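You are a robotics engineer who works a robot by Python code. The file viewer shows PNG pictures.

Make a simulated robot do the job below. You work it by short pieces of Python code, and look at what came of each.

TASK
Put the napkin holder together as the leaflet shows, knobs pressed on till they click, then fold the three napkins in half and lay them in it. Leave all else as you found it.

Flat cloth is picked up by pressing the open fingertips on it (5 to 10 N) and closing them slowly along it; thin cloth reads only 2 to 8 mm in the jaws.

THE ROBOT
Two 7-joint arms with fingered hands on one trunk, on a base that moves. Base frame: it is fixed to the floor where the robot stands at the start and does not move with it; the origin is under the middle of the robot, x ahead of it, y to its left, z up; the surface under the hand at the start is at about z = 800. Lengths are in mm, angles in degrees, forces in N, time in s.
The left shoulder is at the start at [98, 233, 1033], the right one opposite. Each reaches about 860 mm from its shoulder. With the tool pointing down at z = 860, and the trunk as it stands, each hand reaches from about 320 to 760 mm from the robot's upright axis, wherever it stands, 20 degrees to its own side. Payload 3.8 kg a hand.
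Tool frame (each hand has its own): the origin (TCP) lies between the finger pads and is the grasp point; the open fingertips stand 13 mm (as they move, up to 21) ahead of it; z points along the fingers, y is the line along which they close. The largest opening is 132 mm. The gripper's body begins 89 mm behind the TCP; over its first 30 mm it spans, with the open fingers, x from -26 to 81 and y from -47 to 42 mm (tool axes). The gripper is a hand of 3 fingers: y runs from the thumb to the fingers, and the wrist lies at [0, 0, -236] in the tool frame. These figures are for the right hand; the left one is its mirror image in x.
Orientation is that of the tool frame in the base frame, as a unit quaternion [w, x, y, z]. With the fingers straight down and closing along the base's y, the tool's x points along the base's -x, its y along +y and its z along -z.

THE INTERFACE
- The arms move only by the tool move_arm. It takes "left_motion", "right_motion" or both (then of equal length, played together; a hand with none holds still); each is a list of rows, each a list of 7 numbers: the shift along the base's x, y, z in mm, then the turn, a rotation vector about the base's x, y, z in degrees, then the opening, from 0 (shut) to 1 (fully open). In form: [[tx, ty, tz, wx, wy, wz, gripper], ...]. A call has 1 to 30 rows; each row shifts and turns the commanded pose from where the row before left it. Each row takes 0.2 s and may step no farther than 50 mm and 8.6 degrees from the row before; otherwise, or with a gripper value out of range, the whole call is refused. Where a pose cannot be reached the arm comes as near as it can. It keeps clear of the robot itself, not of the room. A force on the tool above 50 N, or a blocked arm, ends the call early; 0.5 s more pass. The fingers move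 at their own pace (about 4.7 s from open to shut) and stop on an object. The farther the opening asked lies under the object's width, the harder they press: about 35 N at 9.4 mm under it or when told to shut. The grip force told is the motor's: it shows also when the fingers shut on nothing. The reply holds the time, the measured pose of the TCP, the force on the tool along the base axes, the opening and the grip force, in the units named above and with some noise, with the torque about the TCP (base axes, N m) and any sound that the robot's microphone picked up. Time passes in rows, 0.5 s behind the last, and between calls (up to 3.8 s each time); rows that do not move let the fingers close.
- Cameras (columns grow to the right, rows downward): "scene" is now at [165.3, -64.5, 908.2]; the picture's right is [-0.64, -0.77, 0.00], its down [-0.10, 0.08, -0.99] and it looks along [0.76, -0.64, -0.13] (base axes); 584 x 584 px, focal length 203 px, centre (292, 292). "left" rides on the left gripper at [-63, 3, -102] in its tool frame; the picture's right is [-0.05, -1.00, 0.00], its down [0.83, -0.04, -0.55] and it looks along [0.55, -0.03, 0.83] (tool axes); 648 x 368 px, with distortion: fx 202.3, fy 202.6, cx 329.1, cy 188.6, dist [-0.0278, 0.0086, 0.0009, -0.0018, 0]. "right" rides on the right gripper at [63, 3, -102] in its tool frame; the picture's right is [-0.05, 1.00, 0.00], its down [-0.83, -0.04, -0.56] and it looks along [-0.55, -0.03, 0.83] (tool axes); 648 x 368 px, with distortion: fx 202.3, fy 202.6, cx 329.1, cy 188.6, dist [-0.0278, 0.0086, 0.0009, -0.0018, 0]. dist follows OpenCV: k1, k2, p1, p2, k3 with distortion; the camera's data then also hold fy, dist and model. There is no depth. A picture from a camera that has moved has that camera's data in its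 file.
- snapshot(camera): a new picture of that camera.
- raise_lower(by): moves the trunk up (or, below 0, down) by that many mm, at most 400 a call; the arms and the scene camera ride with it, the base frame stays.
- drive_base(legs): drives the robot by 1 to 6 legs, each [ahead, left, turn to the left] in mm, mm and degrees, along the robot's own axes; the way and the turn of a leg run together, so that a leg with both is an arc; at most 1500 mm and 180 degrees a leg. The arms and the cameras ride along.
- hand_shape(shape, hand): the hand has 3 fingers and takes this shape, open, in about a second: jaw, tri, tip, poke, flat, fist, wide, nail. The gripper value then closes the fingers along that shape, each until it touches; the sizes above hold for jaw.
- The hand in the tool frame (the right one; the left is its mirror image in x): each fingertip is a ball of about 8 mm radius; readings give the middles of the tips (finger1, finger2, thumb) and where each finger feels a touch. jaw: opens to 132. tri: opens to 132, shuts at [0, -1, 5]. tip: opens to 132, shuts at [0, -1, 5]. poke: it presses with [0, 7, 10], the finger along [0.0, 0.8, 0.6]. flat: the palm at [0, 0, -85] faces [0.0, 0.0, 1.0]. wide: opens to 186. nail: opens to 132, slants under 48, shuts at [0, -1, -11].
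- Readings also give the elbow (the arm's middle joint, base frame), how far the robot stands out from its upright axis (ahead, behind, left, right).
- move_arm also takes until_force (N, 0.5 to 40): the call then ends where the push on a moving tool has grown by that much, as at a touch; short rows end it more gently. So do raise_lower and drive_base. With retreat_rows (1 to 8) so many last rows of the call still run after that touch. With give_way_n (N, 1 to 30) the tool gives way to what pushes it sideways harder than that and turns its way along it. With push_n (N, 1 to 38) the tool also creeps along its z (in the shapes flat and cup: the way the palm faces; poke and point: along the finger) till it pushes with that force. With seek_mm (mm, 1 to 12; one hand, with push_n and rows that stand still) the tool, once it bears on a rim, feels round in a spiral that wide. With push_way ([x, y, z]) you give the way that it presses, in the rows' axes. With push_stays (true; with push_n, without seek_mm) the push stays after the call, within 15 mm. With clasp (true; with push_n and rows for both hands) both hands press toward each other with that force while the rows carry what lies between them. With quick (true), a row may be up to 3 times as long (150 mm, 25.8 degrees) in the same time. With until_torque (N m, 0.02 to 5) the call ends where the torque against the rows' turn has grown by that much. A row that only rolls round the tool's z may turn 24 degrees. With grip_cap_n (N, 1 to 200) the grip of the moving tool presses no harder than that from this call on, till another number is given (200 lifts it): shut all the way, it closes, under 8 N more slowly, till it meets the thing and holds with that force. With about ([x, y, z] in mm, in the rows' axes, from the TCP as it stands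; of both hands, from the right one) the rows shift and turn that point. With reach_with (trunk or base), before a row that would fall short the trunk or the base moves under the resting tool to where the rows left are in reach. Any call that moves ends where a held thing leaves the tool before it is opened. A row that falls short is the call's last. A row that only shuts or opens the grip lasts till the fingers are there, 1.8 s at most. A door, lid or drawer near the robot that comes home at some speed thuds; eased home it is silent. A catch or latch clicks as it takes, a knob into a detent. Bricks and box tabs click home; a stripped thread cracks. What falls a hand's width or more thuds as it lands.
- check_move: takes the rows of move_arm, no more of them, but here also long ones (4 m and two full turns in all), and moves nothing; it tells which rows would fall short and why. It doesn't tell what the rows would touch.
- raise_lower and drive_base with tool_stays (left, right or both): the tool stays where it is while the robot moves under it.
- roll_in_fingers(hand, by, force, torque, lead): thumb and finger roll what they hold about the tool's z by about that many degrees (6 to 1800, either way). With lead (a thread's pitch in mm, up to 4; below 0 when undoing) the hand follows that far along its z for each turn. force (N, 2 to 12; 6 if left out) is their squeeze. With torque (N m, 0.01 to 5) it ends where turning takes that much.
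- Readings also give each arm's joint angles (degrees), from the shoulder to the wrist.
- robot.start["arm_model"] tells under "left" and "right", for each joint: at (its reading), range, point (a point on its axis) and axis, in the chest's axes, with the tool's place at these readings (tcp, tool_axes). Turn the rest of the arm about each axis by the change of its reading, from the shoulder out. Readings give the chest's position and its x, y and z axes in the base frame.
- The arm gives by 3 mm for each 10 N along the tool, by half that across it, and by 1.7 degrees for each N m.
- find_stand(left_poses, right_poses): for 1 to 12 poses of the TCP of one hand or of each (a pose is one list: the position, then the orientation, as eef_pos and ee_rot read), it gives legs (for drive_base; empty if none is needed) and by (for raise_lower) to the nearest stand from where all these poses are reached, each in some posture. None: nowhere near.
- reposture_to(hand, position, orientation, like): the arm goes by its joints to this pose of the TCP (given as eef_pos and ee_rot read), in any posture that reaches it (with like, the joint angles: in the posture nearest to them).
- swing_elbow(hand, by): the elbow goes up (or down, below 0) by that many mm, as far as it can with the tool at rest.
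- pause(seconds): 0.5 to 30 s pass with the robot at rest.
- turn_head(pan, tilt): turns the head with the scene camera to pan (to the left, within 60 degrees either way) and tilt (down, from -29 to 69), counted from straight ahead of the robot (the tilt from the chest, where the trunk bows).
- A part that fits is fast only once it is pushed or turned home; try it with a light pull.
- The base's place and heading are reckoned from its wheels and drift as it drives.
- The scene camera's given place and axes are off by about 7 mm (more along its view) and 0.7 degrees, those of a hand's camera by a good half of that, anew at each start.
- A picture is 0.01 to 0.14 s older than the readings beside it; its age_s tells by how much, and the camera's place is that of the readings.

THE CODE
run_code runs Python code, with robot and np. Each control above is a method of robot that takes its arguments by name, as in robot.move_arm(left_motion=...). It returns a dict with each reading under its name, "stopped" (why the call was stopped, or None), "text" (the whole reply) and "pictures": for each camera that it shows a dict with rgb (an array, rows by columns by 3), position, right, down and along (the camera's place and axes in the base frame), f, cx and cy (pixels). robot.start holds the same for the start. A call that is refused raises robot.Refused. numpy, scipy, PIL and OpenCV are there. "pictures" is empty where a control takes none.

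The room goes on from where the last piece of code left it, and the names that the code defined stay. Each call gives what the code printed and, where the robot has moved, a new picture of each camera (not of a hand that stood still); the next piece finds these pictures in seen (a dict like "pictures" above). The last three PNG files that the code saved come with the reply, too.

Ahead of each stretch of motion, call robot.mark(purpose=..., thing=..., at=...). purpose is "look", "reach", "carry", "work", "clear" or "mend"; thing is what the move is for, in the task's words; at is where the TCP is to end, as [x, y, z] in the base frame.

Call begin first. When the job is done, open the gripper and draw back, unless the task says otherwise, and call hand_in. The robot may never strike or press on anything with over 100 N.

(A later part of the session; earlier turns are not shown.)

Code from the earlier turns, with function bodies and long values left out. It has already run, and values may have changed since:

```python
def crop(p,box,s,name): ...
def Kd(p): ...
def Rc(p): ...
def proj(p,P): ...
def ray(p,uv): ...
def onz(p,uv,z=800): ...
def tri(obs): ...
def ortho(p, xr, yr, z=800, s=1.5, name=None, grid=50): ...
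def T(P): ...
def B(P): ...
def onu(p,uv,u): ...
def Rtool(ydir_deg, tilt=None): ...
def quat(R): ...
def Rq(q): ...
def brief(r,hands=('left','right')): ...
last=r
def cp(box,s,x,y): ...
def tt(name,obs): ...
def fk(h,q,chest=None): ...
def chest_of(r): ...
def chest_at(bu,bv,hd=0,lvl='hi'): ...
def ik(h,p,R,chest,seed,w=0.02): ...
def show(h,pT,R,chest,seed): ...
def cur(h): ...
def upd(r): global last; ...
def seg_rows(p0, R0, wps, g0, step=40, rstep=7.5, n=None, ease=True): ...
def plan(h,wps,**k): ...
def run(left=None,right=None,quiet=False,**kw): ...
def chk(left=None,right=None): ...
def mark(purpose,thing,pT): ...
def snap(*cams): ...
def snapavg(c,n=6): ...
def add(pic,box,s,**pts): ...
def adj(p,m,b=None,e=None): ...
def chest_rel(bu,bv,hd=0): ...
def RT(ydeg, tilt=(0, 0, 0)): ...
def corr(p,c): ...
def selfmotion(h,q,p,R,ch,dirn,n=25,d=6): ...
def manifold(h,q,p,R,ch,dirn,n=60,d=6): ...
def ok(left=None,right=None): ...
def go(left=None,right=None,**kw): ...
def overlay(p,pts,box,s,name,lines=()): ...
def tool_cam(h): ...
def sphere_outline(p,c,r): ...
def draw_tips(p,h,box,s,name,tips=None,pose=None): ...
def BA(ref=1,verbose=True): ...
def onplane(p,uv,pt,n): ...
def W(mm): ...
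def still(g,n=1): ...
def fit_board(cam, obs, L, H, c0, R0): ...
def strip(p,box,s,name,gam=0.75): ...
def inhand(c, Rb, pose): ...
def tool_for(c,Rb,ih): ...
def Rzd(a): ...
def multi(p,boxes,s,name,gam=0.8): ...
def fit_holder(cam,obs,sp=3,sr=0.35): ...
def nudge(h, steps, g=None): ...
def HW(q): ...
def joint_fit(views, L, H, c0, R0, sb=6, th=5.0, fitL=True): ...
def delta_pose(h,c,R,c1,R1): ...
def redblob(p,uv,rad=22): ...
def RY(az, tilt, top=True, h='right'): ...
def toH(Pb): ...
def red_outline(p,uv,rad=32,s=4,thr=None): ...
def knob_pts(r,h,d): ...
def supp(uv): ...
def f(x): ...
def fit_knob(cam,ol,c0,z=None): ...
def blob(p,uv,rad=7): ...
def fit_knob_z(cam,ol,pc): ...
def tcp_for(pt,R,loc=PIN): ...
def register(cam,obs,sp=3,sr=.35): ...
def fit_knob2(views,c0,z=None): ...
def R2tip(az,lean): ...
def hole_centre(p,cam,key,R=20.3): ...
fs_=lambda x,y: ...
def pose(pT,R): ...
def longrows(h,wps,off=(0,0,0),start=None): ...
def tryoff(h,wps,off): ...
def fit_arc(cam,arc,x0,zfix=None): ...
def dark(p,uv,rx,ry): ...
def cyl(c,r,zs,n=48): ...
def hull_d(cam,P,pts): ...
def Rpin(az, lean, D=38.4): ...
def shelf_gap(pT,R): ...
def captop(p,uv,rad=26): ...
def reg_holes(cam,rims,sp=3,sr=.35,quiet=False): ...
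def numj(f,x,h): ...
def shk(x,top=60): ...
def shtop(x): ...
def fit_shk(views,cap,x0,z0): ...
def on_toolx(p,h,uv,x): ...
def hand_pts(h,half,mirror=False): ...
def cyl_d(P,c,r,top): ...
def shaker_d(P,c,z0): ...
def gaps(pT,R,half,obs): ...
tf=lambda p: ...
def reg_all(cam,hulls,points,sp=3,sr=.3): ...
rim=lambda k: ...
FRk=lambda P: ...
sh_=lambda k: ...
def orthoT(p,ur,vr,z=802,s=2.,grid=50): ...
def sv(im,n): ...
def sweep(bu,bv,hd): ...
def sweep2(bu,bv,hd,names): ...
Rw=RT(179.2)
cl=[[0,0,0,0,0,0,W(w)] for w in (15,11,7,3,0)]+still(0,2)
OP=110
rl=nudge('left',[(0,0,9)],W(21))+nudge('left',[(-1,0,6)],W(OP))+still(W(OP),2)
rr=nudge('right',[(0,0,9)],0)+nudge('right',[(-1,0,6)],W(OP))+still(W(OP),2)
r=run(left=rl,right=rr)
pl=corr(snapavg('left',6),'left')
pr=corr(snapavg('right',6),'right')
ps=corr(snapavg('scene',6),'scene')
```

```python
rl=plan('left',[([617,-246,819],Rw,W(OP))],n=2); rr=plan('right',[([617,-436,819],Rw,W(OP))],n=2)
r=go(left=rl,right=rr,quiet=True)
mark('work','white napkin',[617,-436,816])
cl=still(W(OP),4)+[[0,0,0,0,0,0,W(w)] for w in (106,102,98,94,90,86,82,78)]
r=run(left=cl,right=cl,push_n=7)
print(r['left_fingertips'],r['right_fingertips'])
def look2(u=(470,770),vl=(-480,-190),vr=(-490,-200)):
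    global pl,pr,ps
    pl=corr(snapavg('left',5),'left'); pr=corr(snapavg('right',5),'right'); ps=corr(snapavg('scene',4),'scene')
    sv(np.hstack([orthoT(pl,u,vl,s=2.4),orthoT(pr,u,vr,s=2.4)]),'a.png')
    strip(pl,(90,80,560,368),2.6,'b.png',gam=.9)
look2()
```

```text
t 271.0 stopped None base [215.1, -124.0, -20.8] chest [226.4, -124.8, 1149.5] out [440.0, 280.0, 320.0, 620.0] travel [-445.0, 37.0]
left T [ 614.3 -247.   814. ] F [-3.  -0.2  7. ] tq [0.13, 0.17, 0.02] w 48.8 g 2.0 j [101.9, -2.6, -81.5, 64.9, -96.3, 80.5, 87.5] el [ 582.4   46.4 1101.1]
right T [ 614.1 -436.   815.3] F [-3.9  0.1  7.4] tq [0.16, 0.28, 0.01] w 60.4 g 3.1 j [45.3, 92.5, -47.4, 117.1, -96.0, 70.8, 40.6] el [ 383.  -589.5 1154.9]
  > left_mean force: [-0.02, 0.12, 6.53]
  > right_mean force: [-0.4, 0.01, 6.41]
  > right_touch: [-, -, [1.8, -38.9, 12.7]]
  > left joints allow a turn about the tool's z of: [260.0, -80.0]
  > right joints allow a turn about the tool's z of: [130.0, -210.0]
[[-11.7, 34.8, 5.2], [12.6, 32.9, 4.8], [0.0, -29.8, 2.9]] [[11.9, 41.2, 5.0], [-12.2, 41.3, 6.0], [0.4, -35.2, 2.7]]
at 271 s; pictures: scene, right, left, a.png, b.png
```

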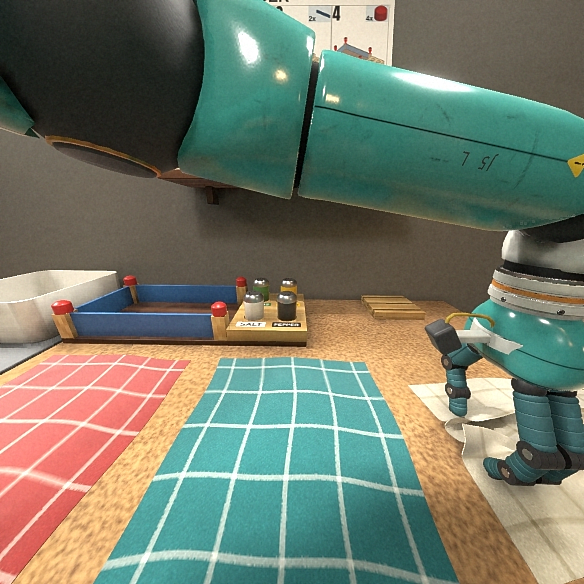

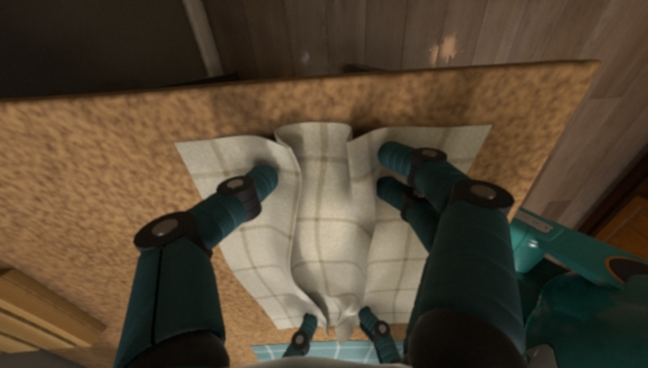

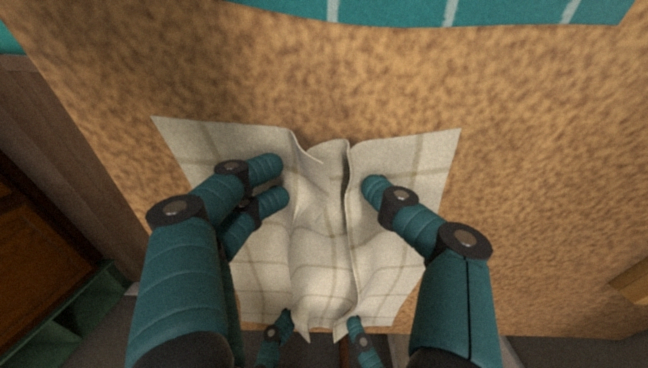

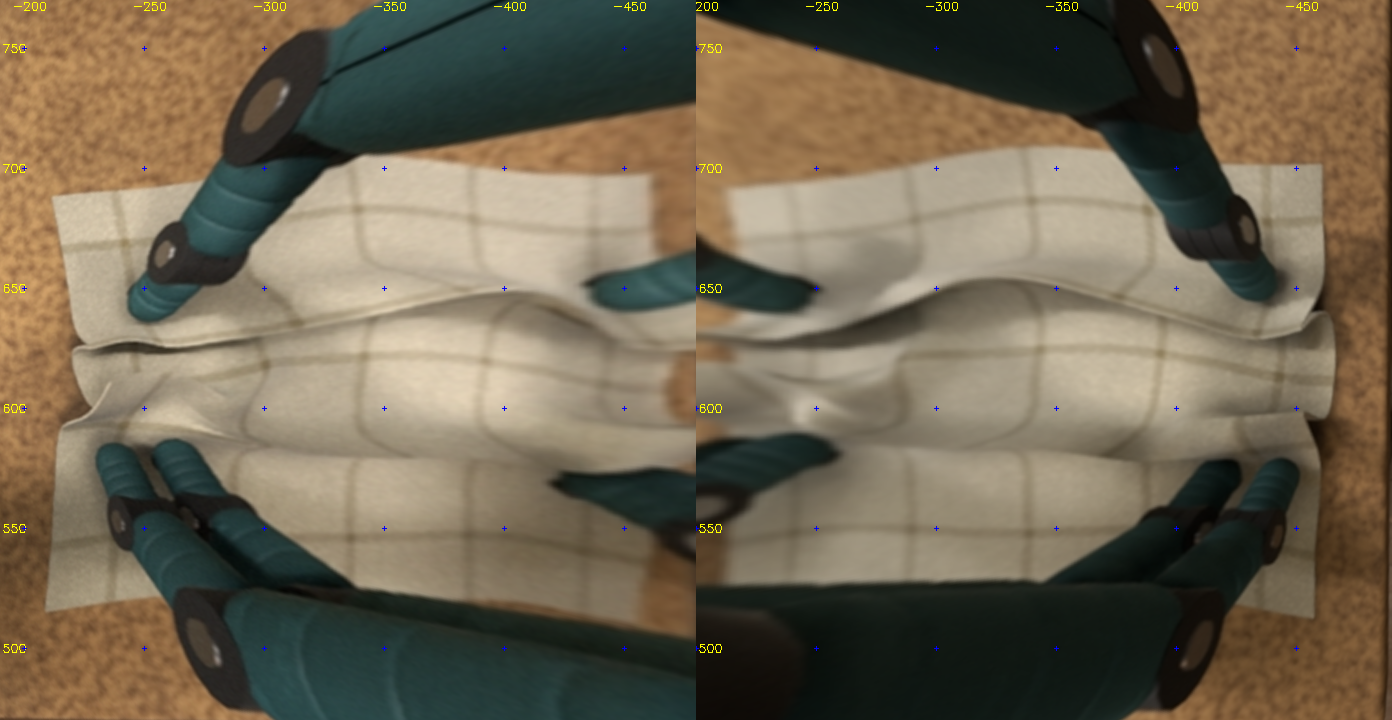

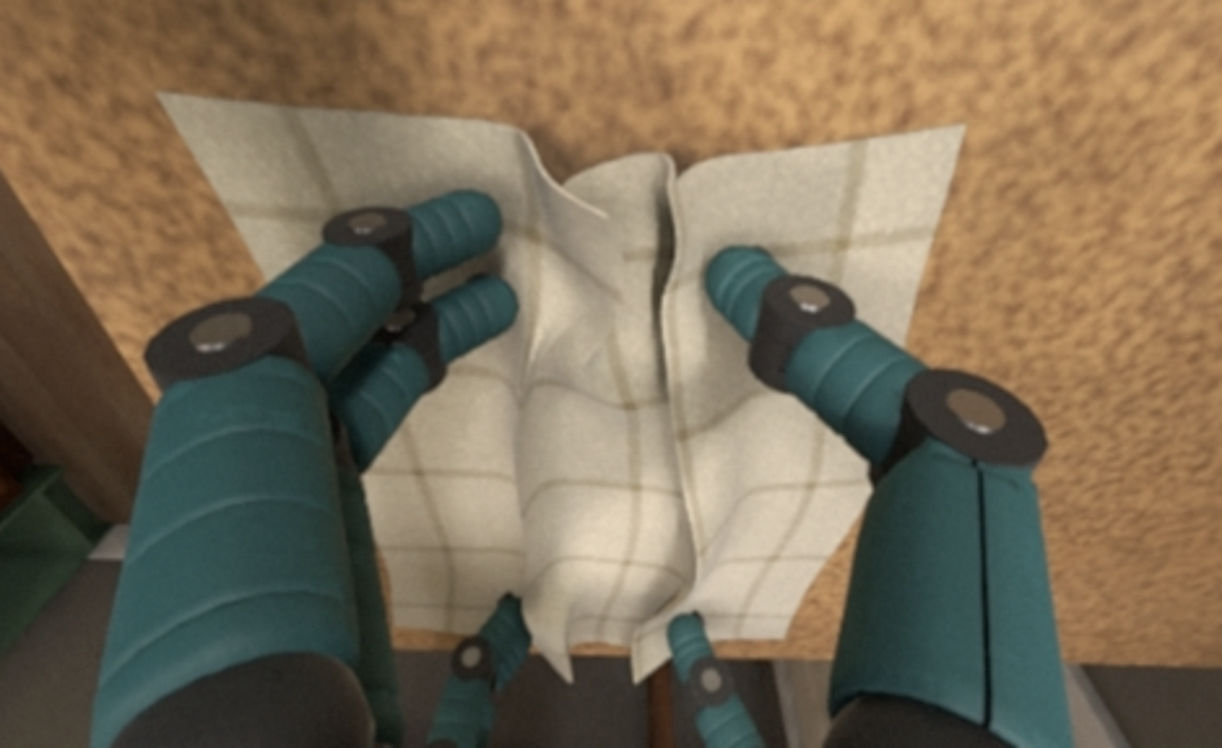

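```python
pl=corr(snapavg('left',10),'left'); pr=corr(snapavg('right',10),'right'); ps=corr(snapavg('scene',8),'scene')
fl=multi(pl,[(255,110,405,240)],8,'a.png',gam=1.0); fr=multi(pr,[(245,105,410,235)],8,'b.png',gam=.8); fs=multi(ps,[(405,370,535,490)],8,'c.png',gam=1.8)
```

```text
at 271 s; pictures: a.png, b.png, c.png
```

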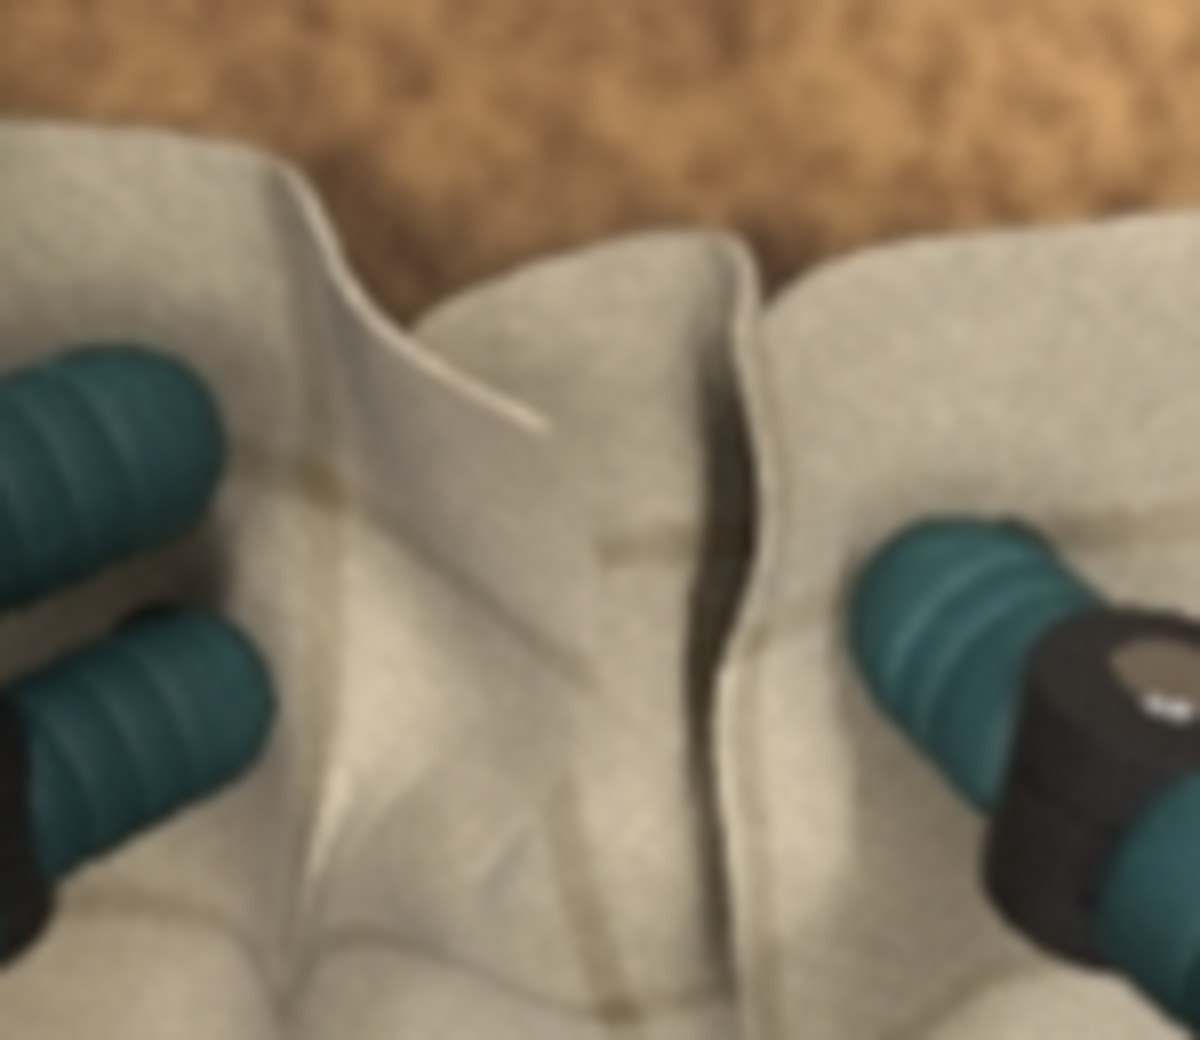

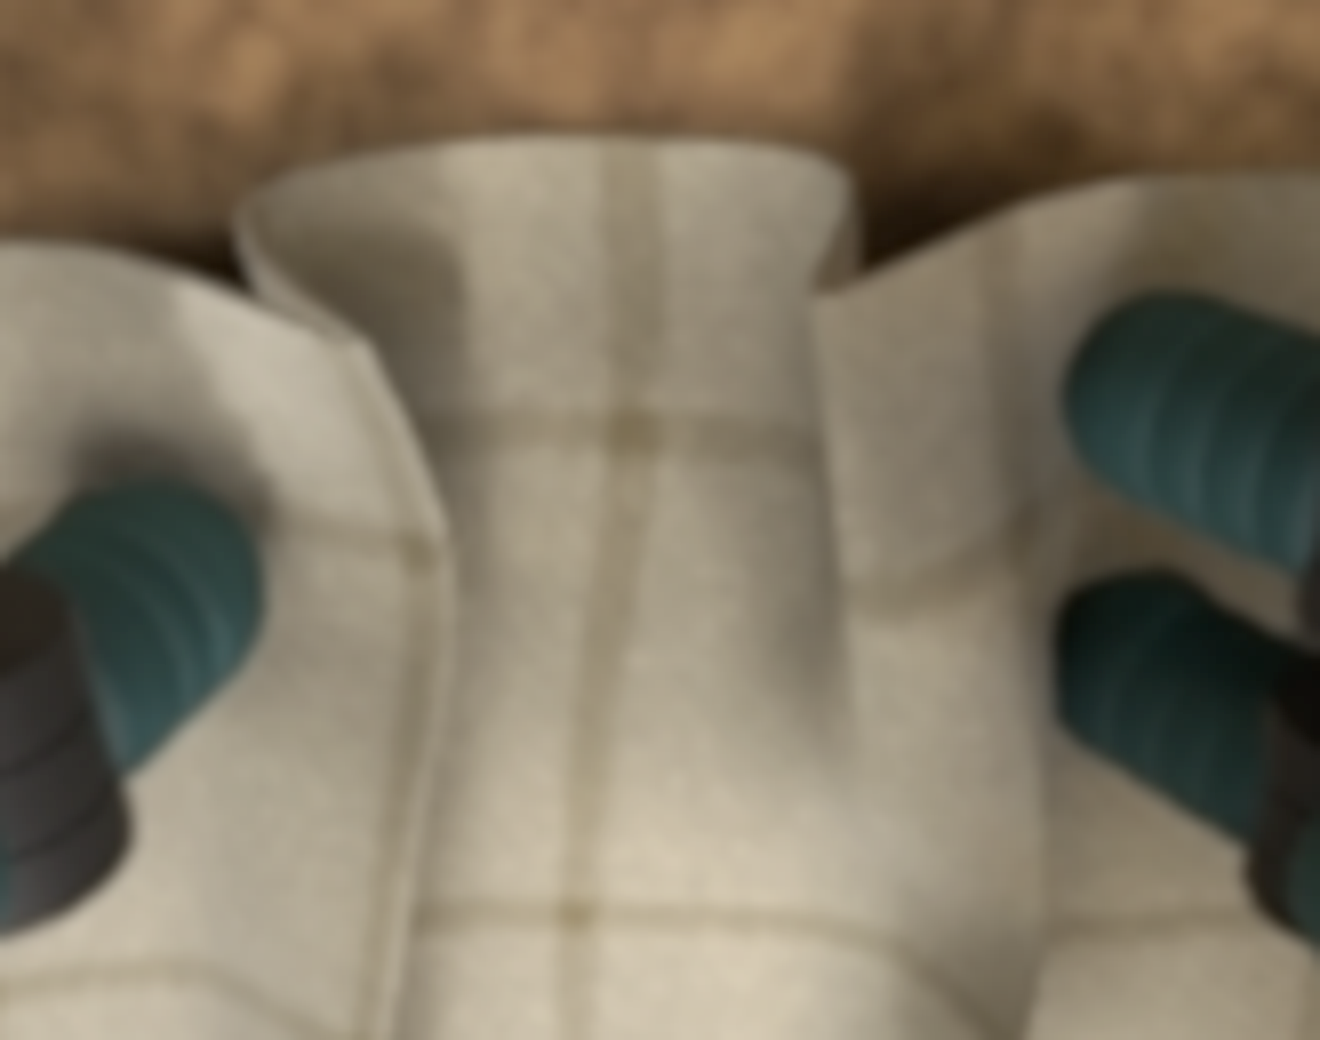

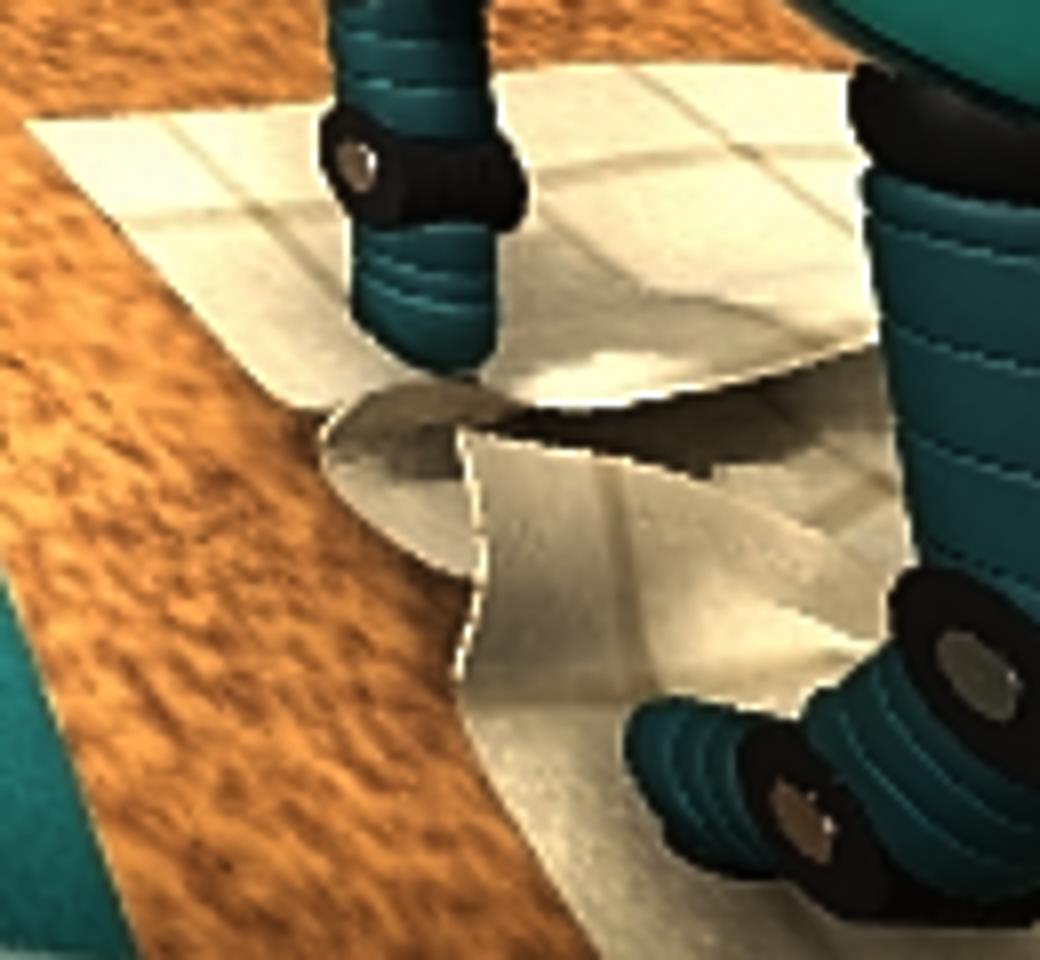

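```python
mark('mend','white napkin',[617,-436,816])
cl=[[0,0,0,0,0,0,W(w)] for w in (84,92,100,108,116,122,128)]+still(W(128),2)
r=run(left=cl,right=cl,push_n=7)
print(r['left_fingertips'],r['right_fingertips'])
look2()
```

```text
t 276.4 stopped None base [215.1, -124.0, -20.8] chest [227.1, -124.9, 1149.6] out [460.0, 280.0, 320.0, 620.0] travel [-445.0, 37.0]
left T [ 617.5 -246.1  813.5] F [-0.   0.4  7.9] tq [-0.03, -0.1, 0.05] w 127.7 g 0.2 j [102.0, -2.5, -81.8, 65.3, -97.0, 80.3, 88.0] el [ 583.3   46.7 1101.9]
right T [ 618.  -436.3  814.4] F [ 1.7 -0.5  8. ] tq [0.0, 0.07, -0.02] w 129.0 g 0.0 j [45.2, 92.3, -47.4, 116.9, -96.5, 70.5, 40.8] el [ 383.8 -589.2 1153.1]
  > left_mean force: [0.97, -0.22, 6.81]
  > right_mean force: [1.48, -0.69, 6.71]
  > left joints allow a turn about the tool's z of: [260.0, -80.0]
  > right joints allow a turn about the tool's z of: [130.0, -210.0]
[[-11.5, 71.8, 4.7], [12.0, 71.7, 4.9], [-0.2, -73.0, 4.0]] [[12.5, 72.0, 5.0], [-12.1, 73.1, 5.5], [0.7, -76.1, 2.6]]
at 276 s; pictures: scene, right, left, a.png, b.png
```

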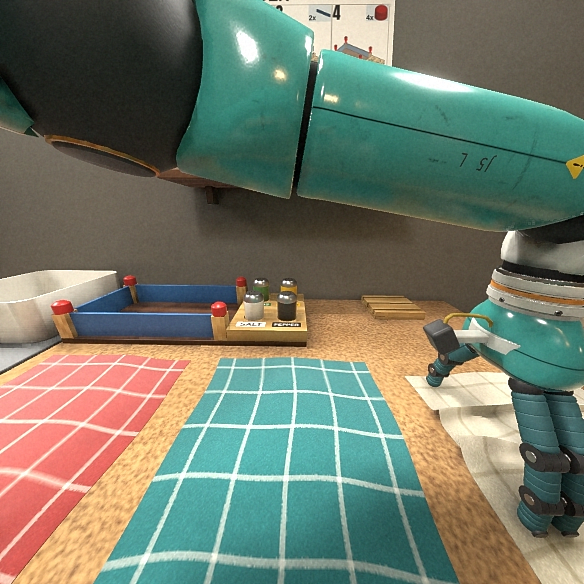

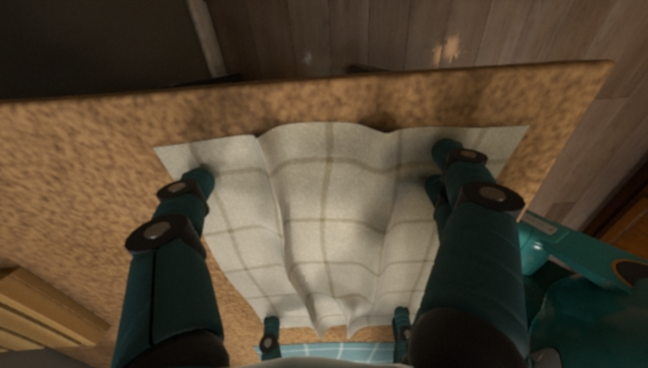

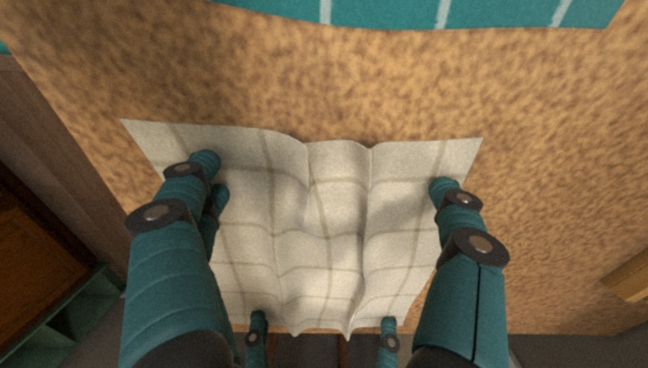

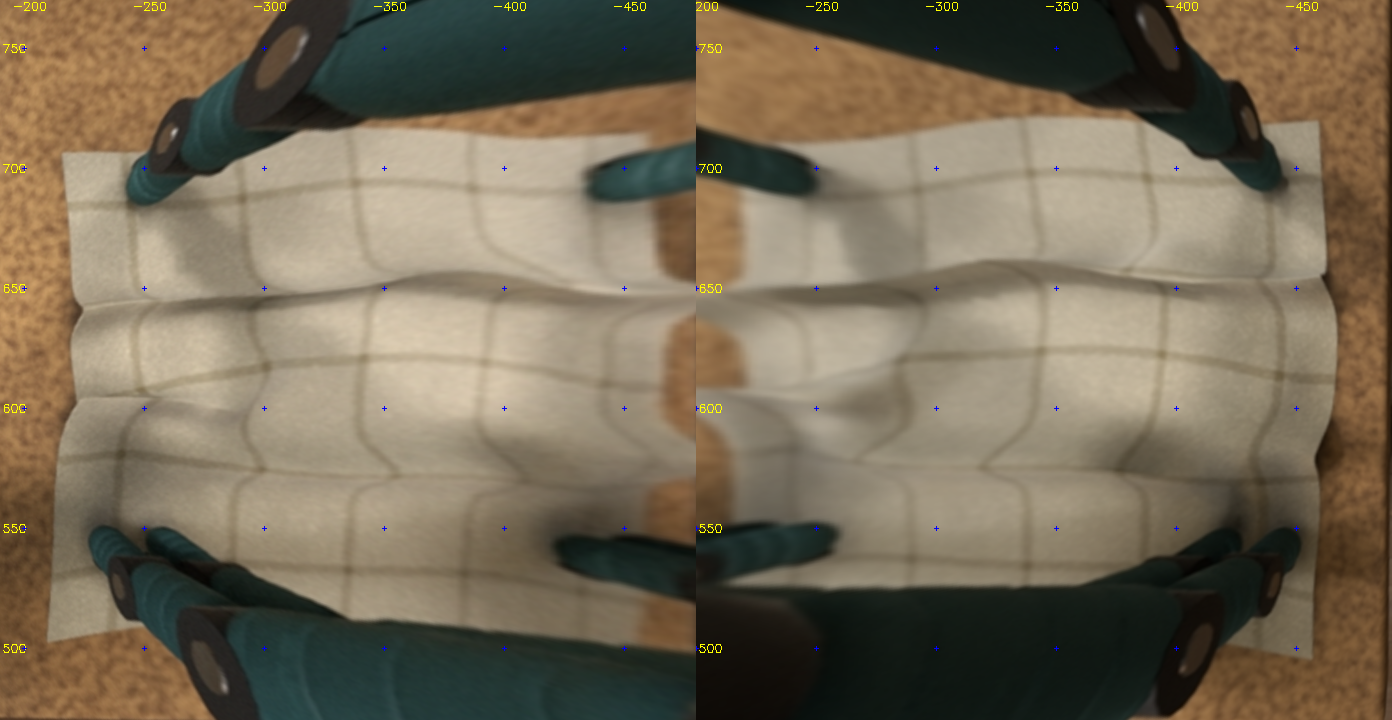

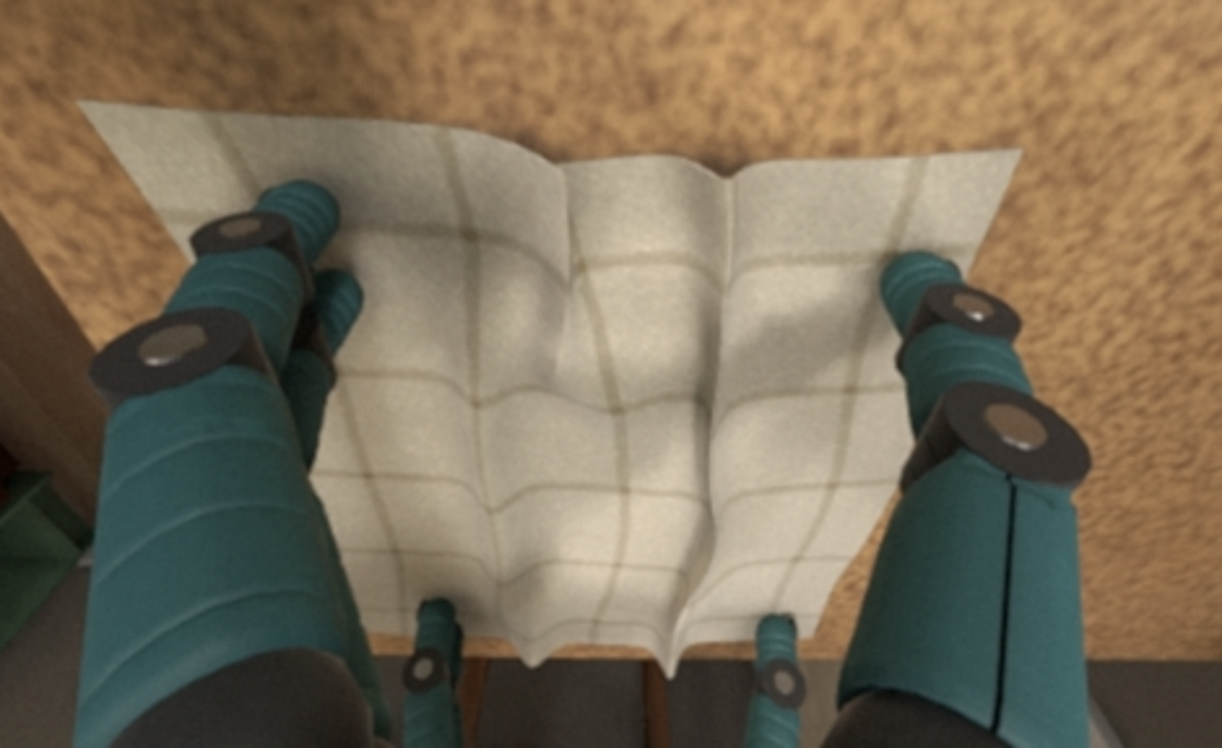

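```python
up=nudge('left',[(0,0,10)],W(128))+still(W(92),1)
r=run(left=up,right=up,quiet=True)
rl=plan('left',[([612,-246,818],Rw,W(92))],n=1); rr=plan('right',[([617,-436,819],Rw,W(92))],n=1)
r=go(left=rl,right=rr,quiet=True)
cl=still(W(92),4)+[[0,0,0,0,0,0,W(w)] for w in (98,104,110,116,122,127,132)]+still(1,1)
r=run(left=cl,right=cl,push_n=9)
print(r['left_fingertips'],r['right_fingertips'])
look2()
```

```text
t 284.0 stopped None base [215.1, -124.0, -20.8] chest [227.0, -124.9, 1149.3] out [460.0, 280.0, 320.0, 620.0] travel [-445.0, 37.0]
left T [ 612.7 -246.6  813.2] F [1.7 0.7 8.4] tq [0.0, -0.02, 0.01] w 131.1 g 0.1 j [102.2, -2.8, -82.0, 65.7, -96.9, 80.6, 88.3] el [ 583.1   45.4 1102.2]
right T [ 618.3 -436.   814. ] F [-0.2 -0.7  8.9] tq [0.01, -0.04, 0.02] w 131.5 g 0.0 j [44.9, 92.4, -47.2, 117.0, -96.6, 70.0, 40.7] el [ 383.1 -589.4 1154. ]
  > left_mean force: [1.95, -0.32, 8.28]
  > right_mean force: [0.99, -0.98, 8.08]
  > right_touch: [-, [-10.7, 74.5, 12.4], [0.2, -75.1, 12.6]]
  > left joints allow a turn about the tool's z of: [260.0, -80.0]
  > right joints allow a turn about the tool's z of: [130.0, -210.0]
[[-12.1, 74.6, 5.1], [10.9, 73.9, 5.0], [0.2, -74.2, 4.9]] [[11.4, 76.1, 4.2], [-12.1, 73.6, 6.4], [-0.6, -75.0, 4.4]]
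at 284 s; pictures: scene, left, a.png, b.png
```

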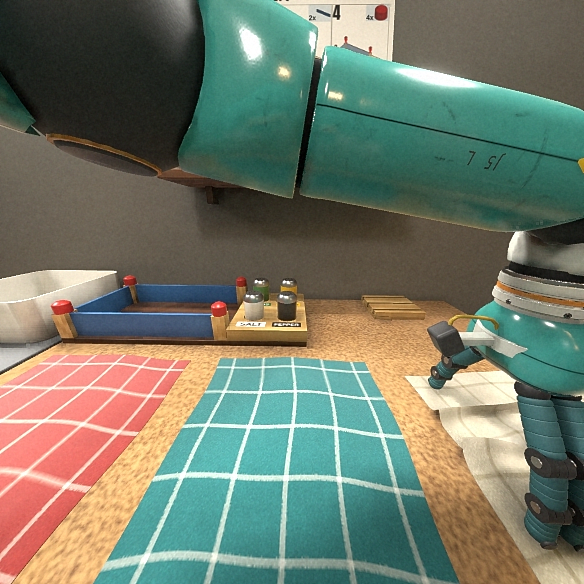

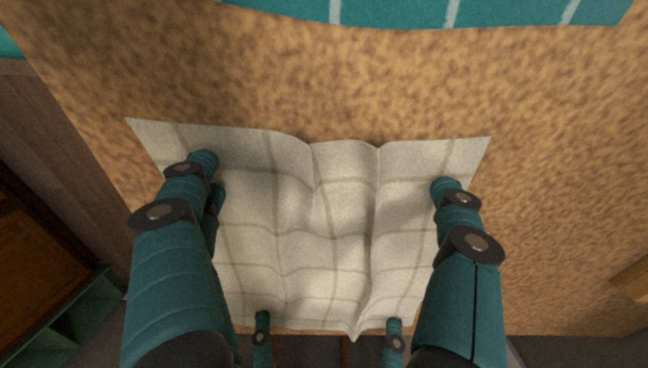

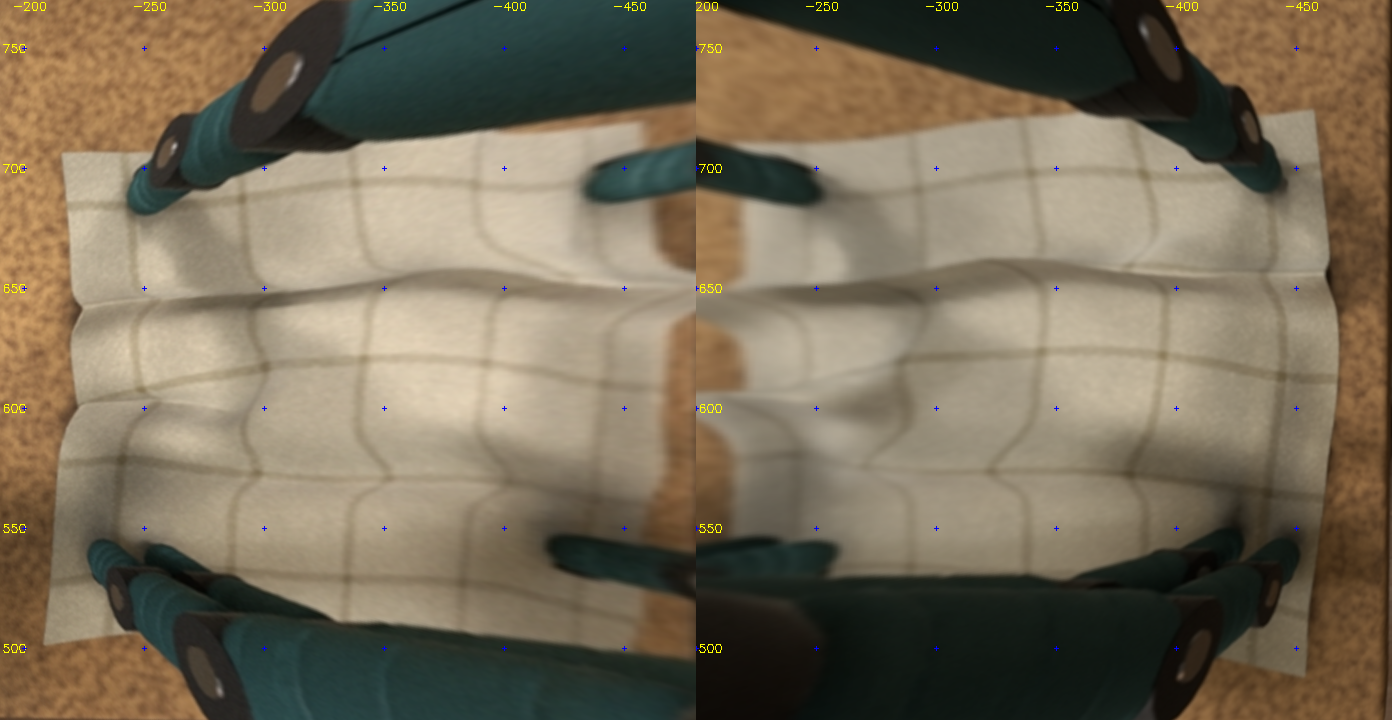

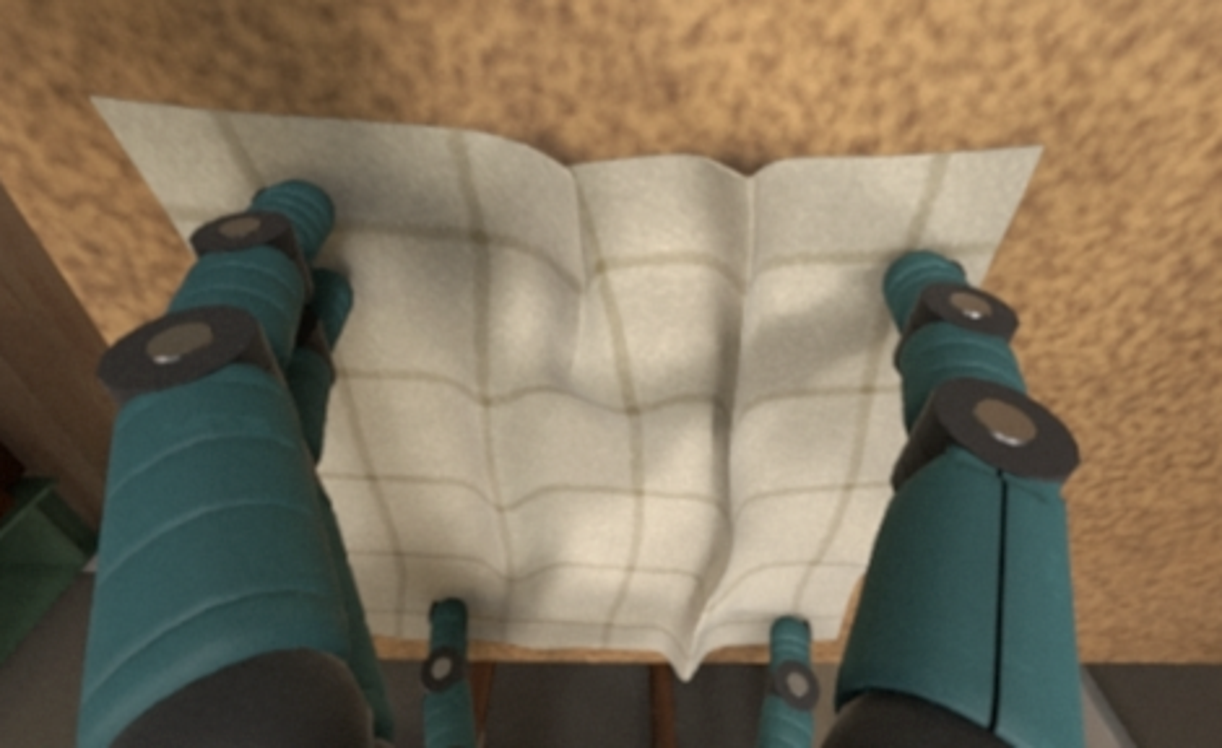

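```python
rl=nudge('left',[(0,0,14),(0,0,14)],1)+nudge('left',[(-8,0,2)],W(42))+still(W(42),1)
rr=nudge('right',[(0,0,14),(0,0,14)],1)+nudge('right',[(-5,0,2)],W(52))+still(W(52),1)
r=run(left=rl,right=rr)
r=upd(robot.pause(seconds=0.6))
look2()
fl=multi(pl,[(240,100,420,260)],6,'b.png',gam=1.0); fr=multi(pr,[(235,100,415,260)],6,'c.png',gam=.8)
print(last['left_fingertips'],last['right_fingertips'])
```

```text
t 285.3 stopped None base [215.1, -124.0, -20.8] chest [227.6, -125.8, 1149.3] out [440.0, 280.0, 320.0, 620.0] travel [-445.0, 37.0]
left T [ 604.3 -246.3  840.4] F [0.2 0.1 0. ] tq [0.02, 0.05, 0.01] w 89.1 g 0.0 j [104.5, -1.2, -80.1, 69.6, -95.3, 82.9, 90.8] el [ 587.3   48.2 1117.1]
right T [ 612.2 -436.   839.6] F [-0.2 -0.3 -0.1] tq [0.03, -0.03, 0.0] w 91.4 g 0.0 j [45.5, 96.0, -45.3, 119.6, -93.1, 71.2, 40.7] el [ 375.  -591.2 1173. ]
  > left joints allow a turn about the tool's z of: [260.0, -80.0]
  > right joints allow a turn about the tool's z of: [130.0, -210.0]
[[-11.9, 30.8, 4.5], [12.2, 29.7, 4.6], [0.0, -35.8, 4.9]] [[12.1, 35.1, 6.0], [-12.5, 35.4, 5.2], [-0.1, -38.2, 5.7]]
at 286 s; pictures: scene, right, left, a.png, b.png, c.png
```

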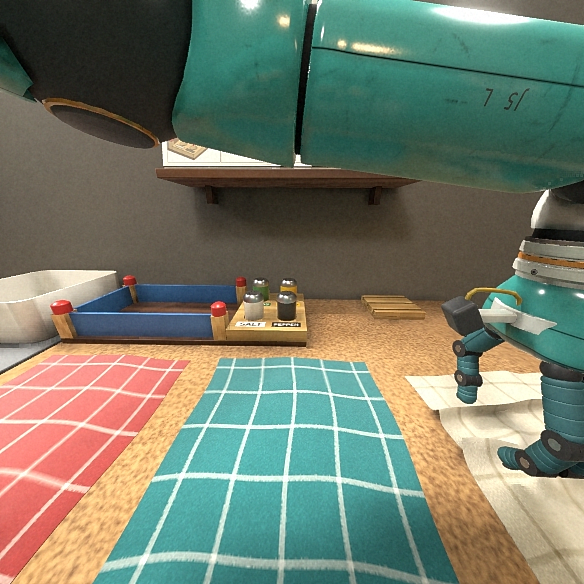

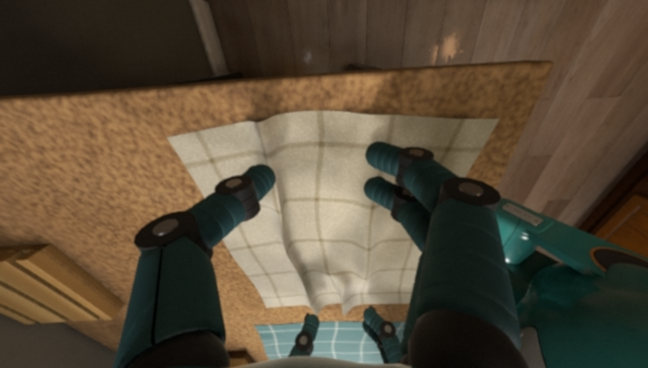

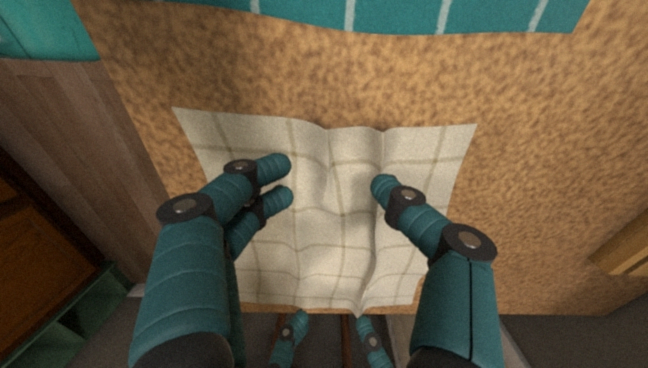

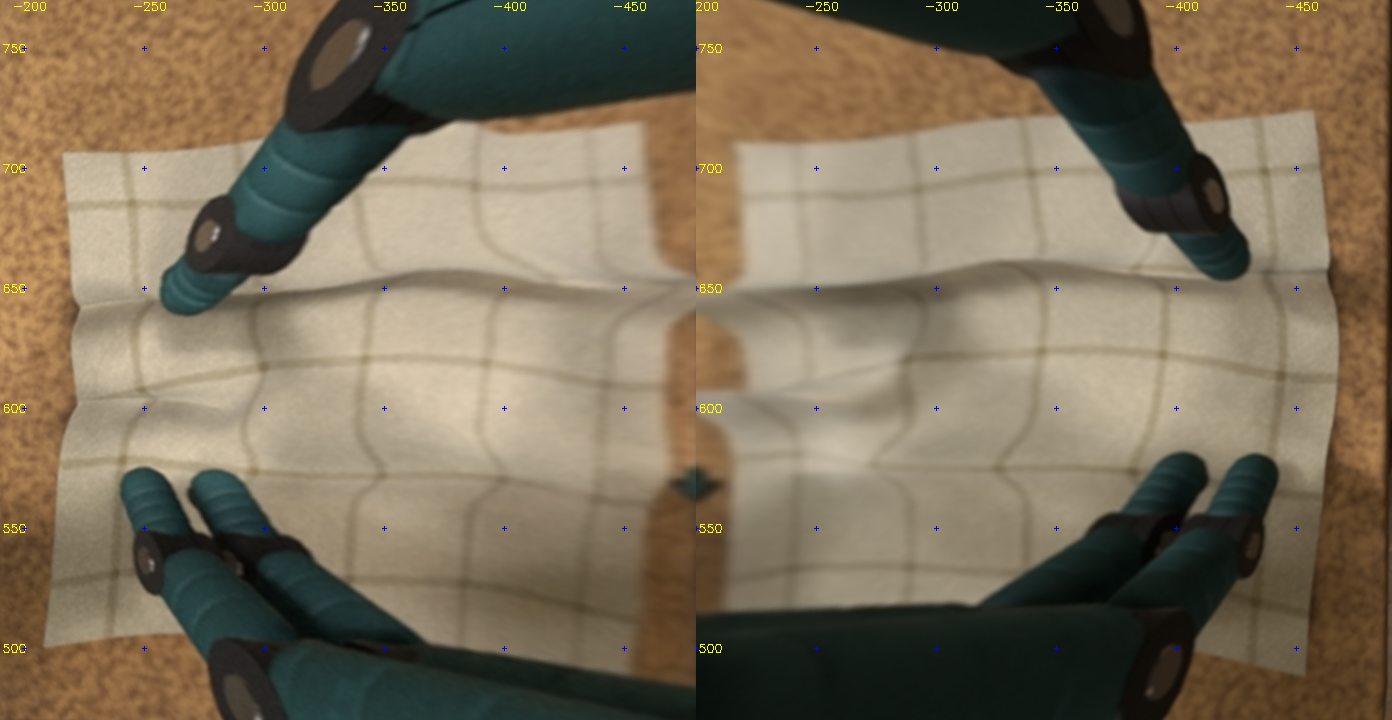

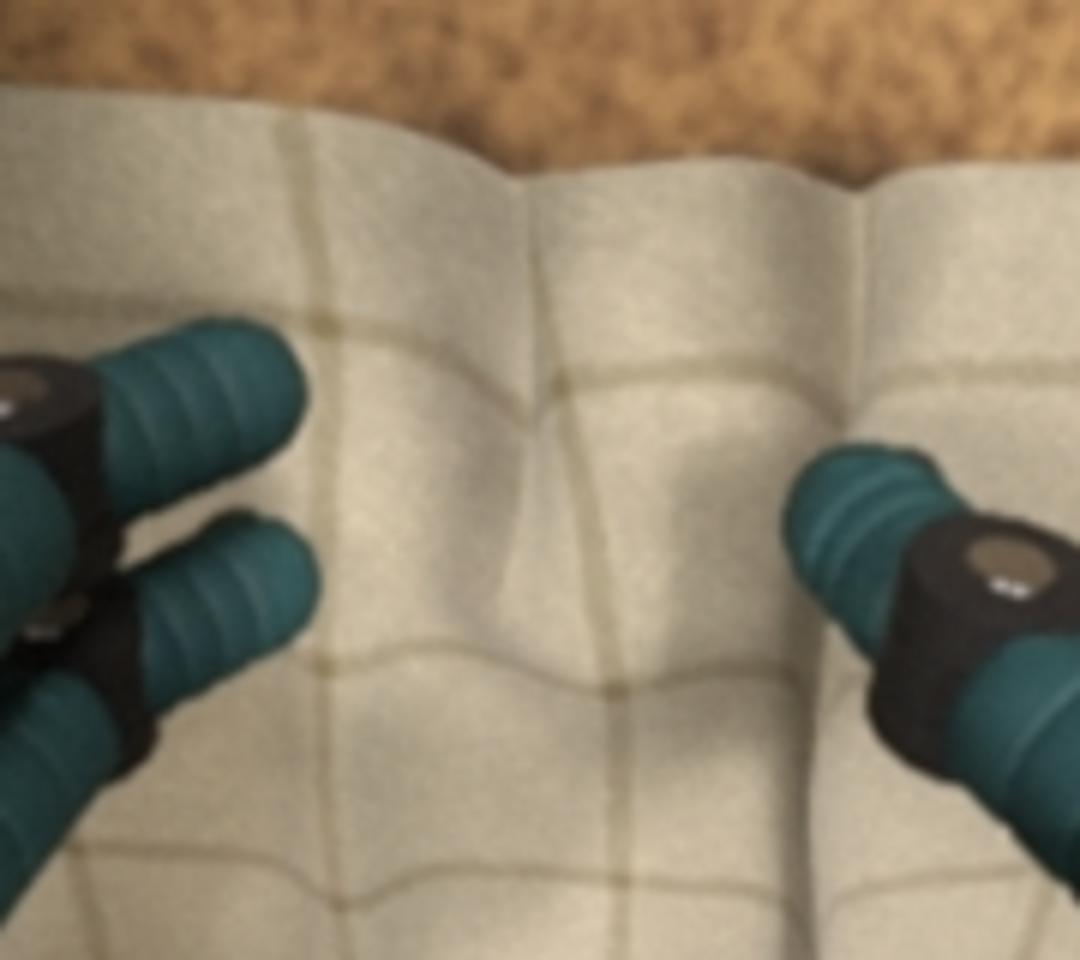

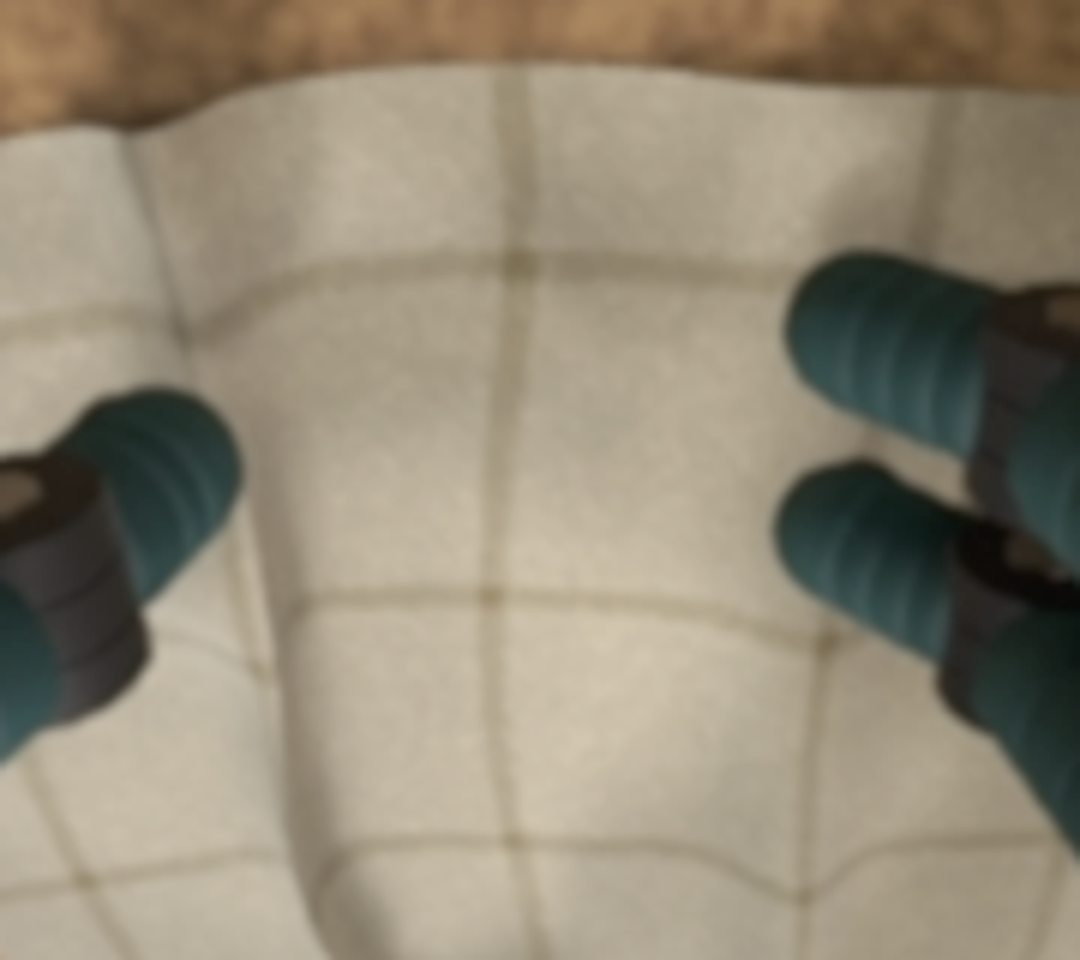

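```python
mark('work','white napkin',[612,-436,815])
rl=plan('left',[([604,-246,818],Rw,W(42))],n=3); rr=plan('right',[([612,-436,819],Rw,W(52))],n=3)
r=go(left=rl,right=rr,quiet=True)
cL=still(W(42),4)+[[0,0,0,0,0,0,W(w)] for w in (38,34,34,30)]
cR=still(W(52),4)+[[0,0,0,0,0,0,W(w)] for w in (48,44,40,36)]
r=run(left=cL,right=cR,push_n=8)
print(r['left_fingertips'],r['right_fingertips'])
look2()
fl=multi(pl,[(240,100,420,260)],6,'b.png',gam=1.0); fr=multi(pr,[(235,100,415,260)],6,'c.png',gam=.8)
```

```text
t 289.1 stopped stopped in row 6 (left hand): the held thing left the tool; the commanded pose is now the measured one base [215.2, -124.0, -20.7] chest [227.5, -125.6, 1149.4] out [430.0, 280.0, 320.0, 620.0] travel [-444.0, 37.0]
left T [ 603.4 -246.7  814.6] F [2.8 0.1 7. ] tq [0.0, 0.09, 0.0] w 31.5 g 0.1 j [102.1, -2.3, -81.9, 67.9, -96.7, 80.6, 90.1] el [ 583.9   47.9 1102.2]
right T [ 611.9 -435.7  814.1] F [-0.1 -0.   0.2] tq [0.0, 0.01, -0.01] w 23.4 g 11.6 j [44.1, 93.0, -46.8, 118.0, -96.5, 70.1, 41.2] el [ 380.1 -590.4 1156. ]
  > left_mean force: [-0.68, -0.04, 5.25]
  > right_mean force: [-0.76, -0.68, 6.14]
  > left joints allow a turn about the tool's z of: [260.0, -80.0]
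  > right joints allow a turn about the tool's z of: [130.0, -210.0]
  > stopped in row 6 (left hand): the held thing left the tool; the commanded pose is now the measured one
[[-12.0, 23.8, 5.5], [11.6, 24.1, 5.0], [-0.3, -25.6, 4.2]] [[12.1, 15.0, 3.4], [-12.5, 14.0, 1.5], [0.7, -13.2, 0.6]]
at 290 s; pictures: scene, right, left, a.png, b.png, c.png
```

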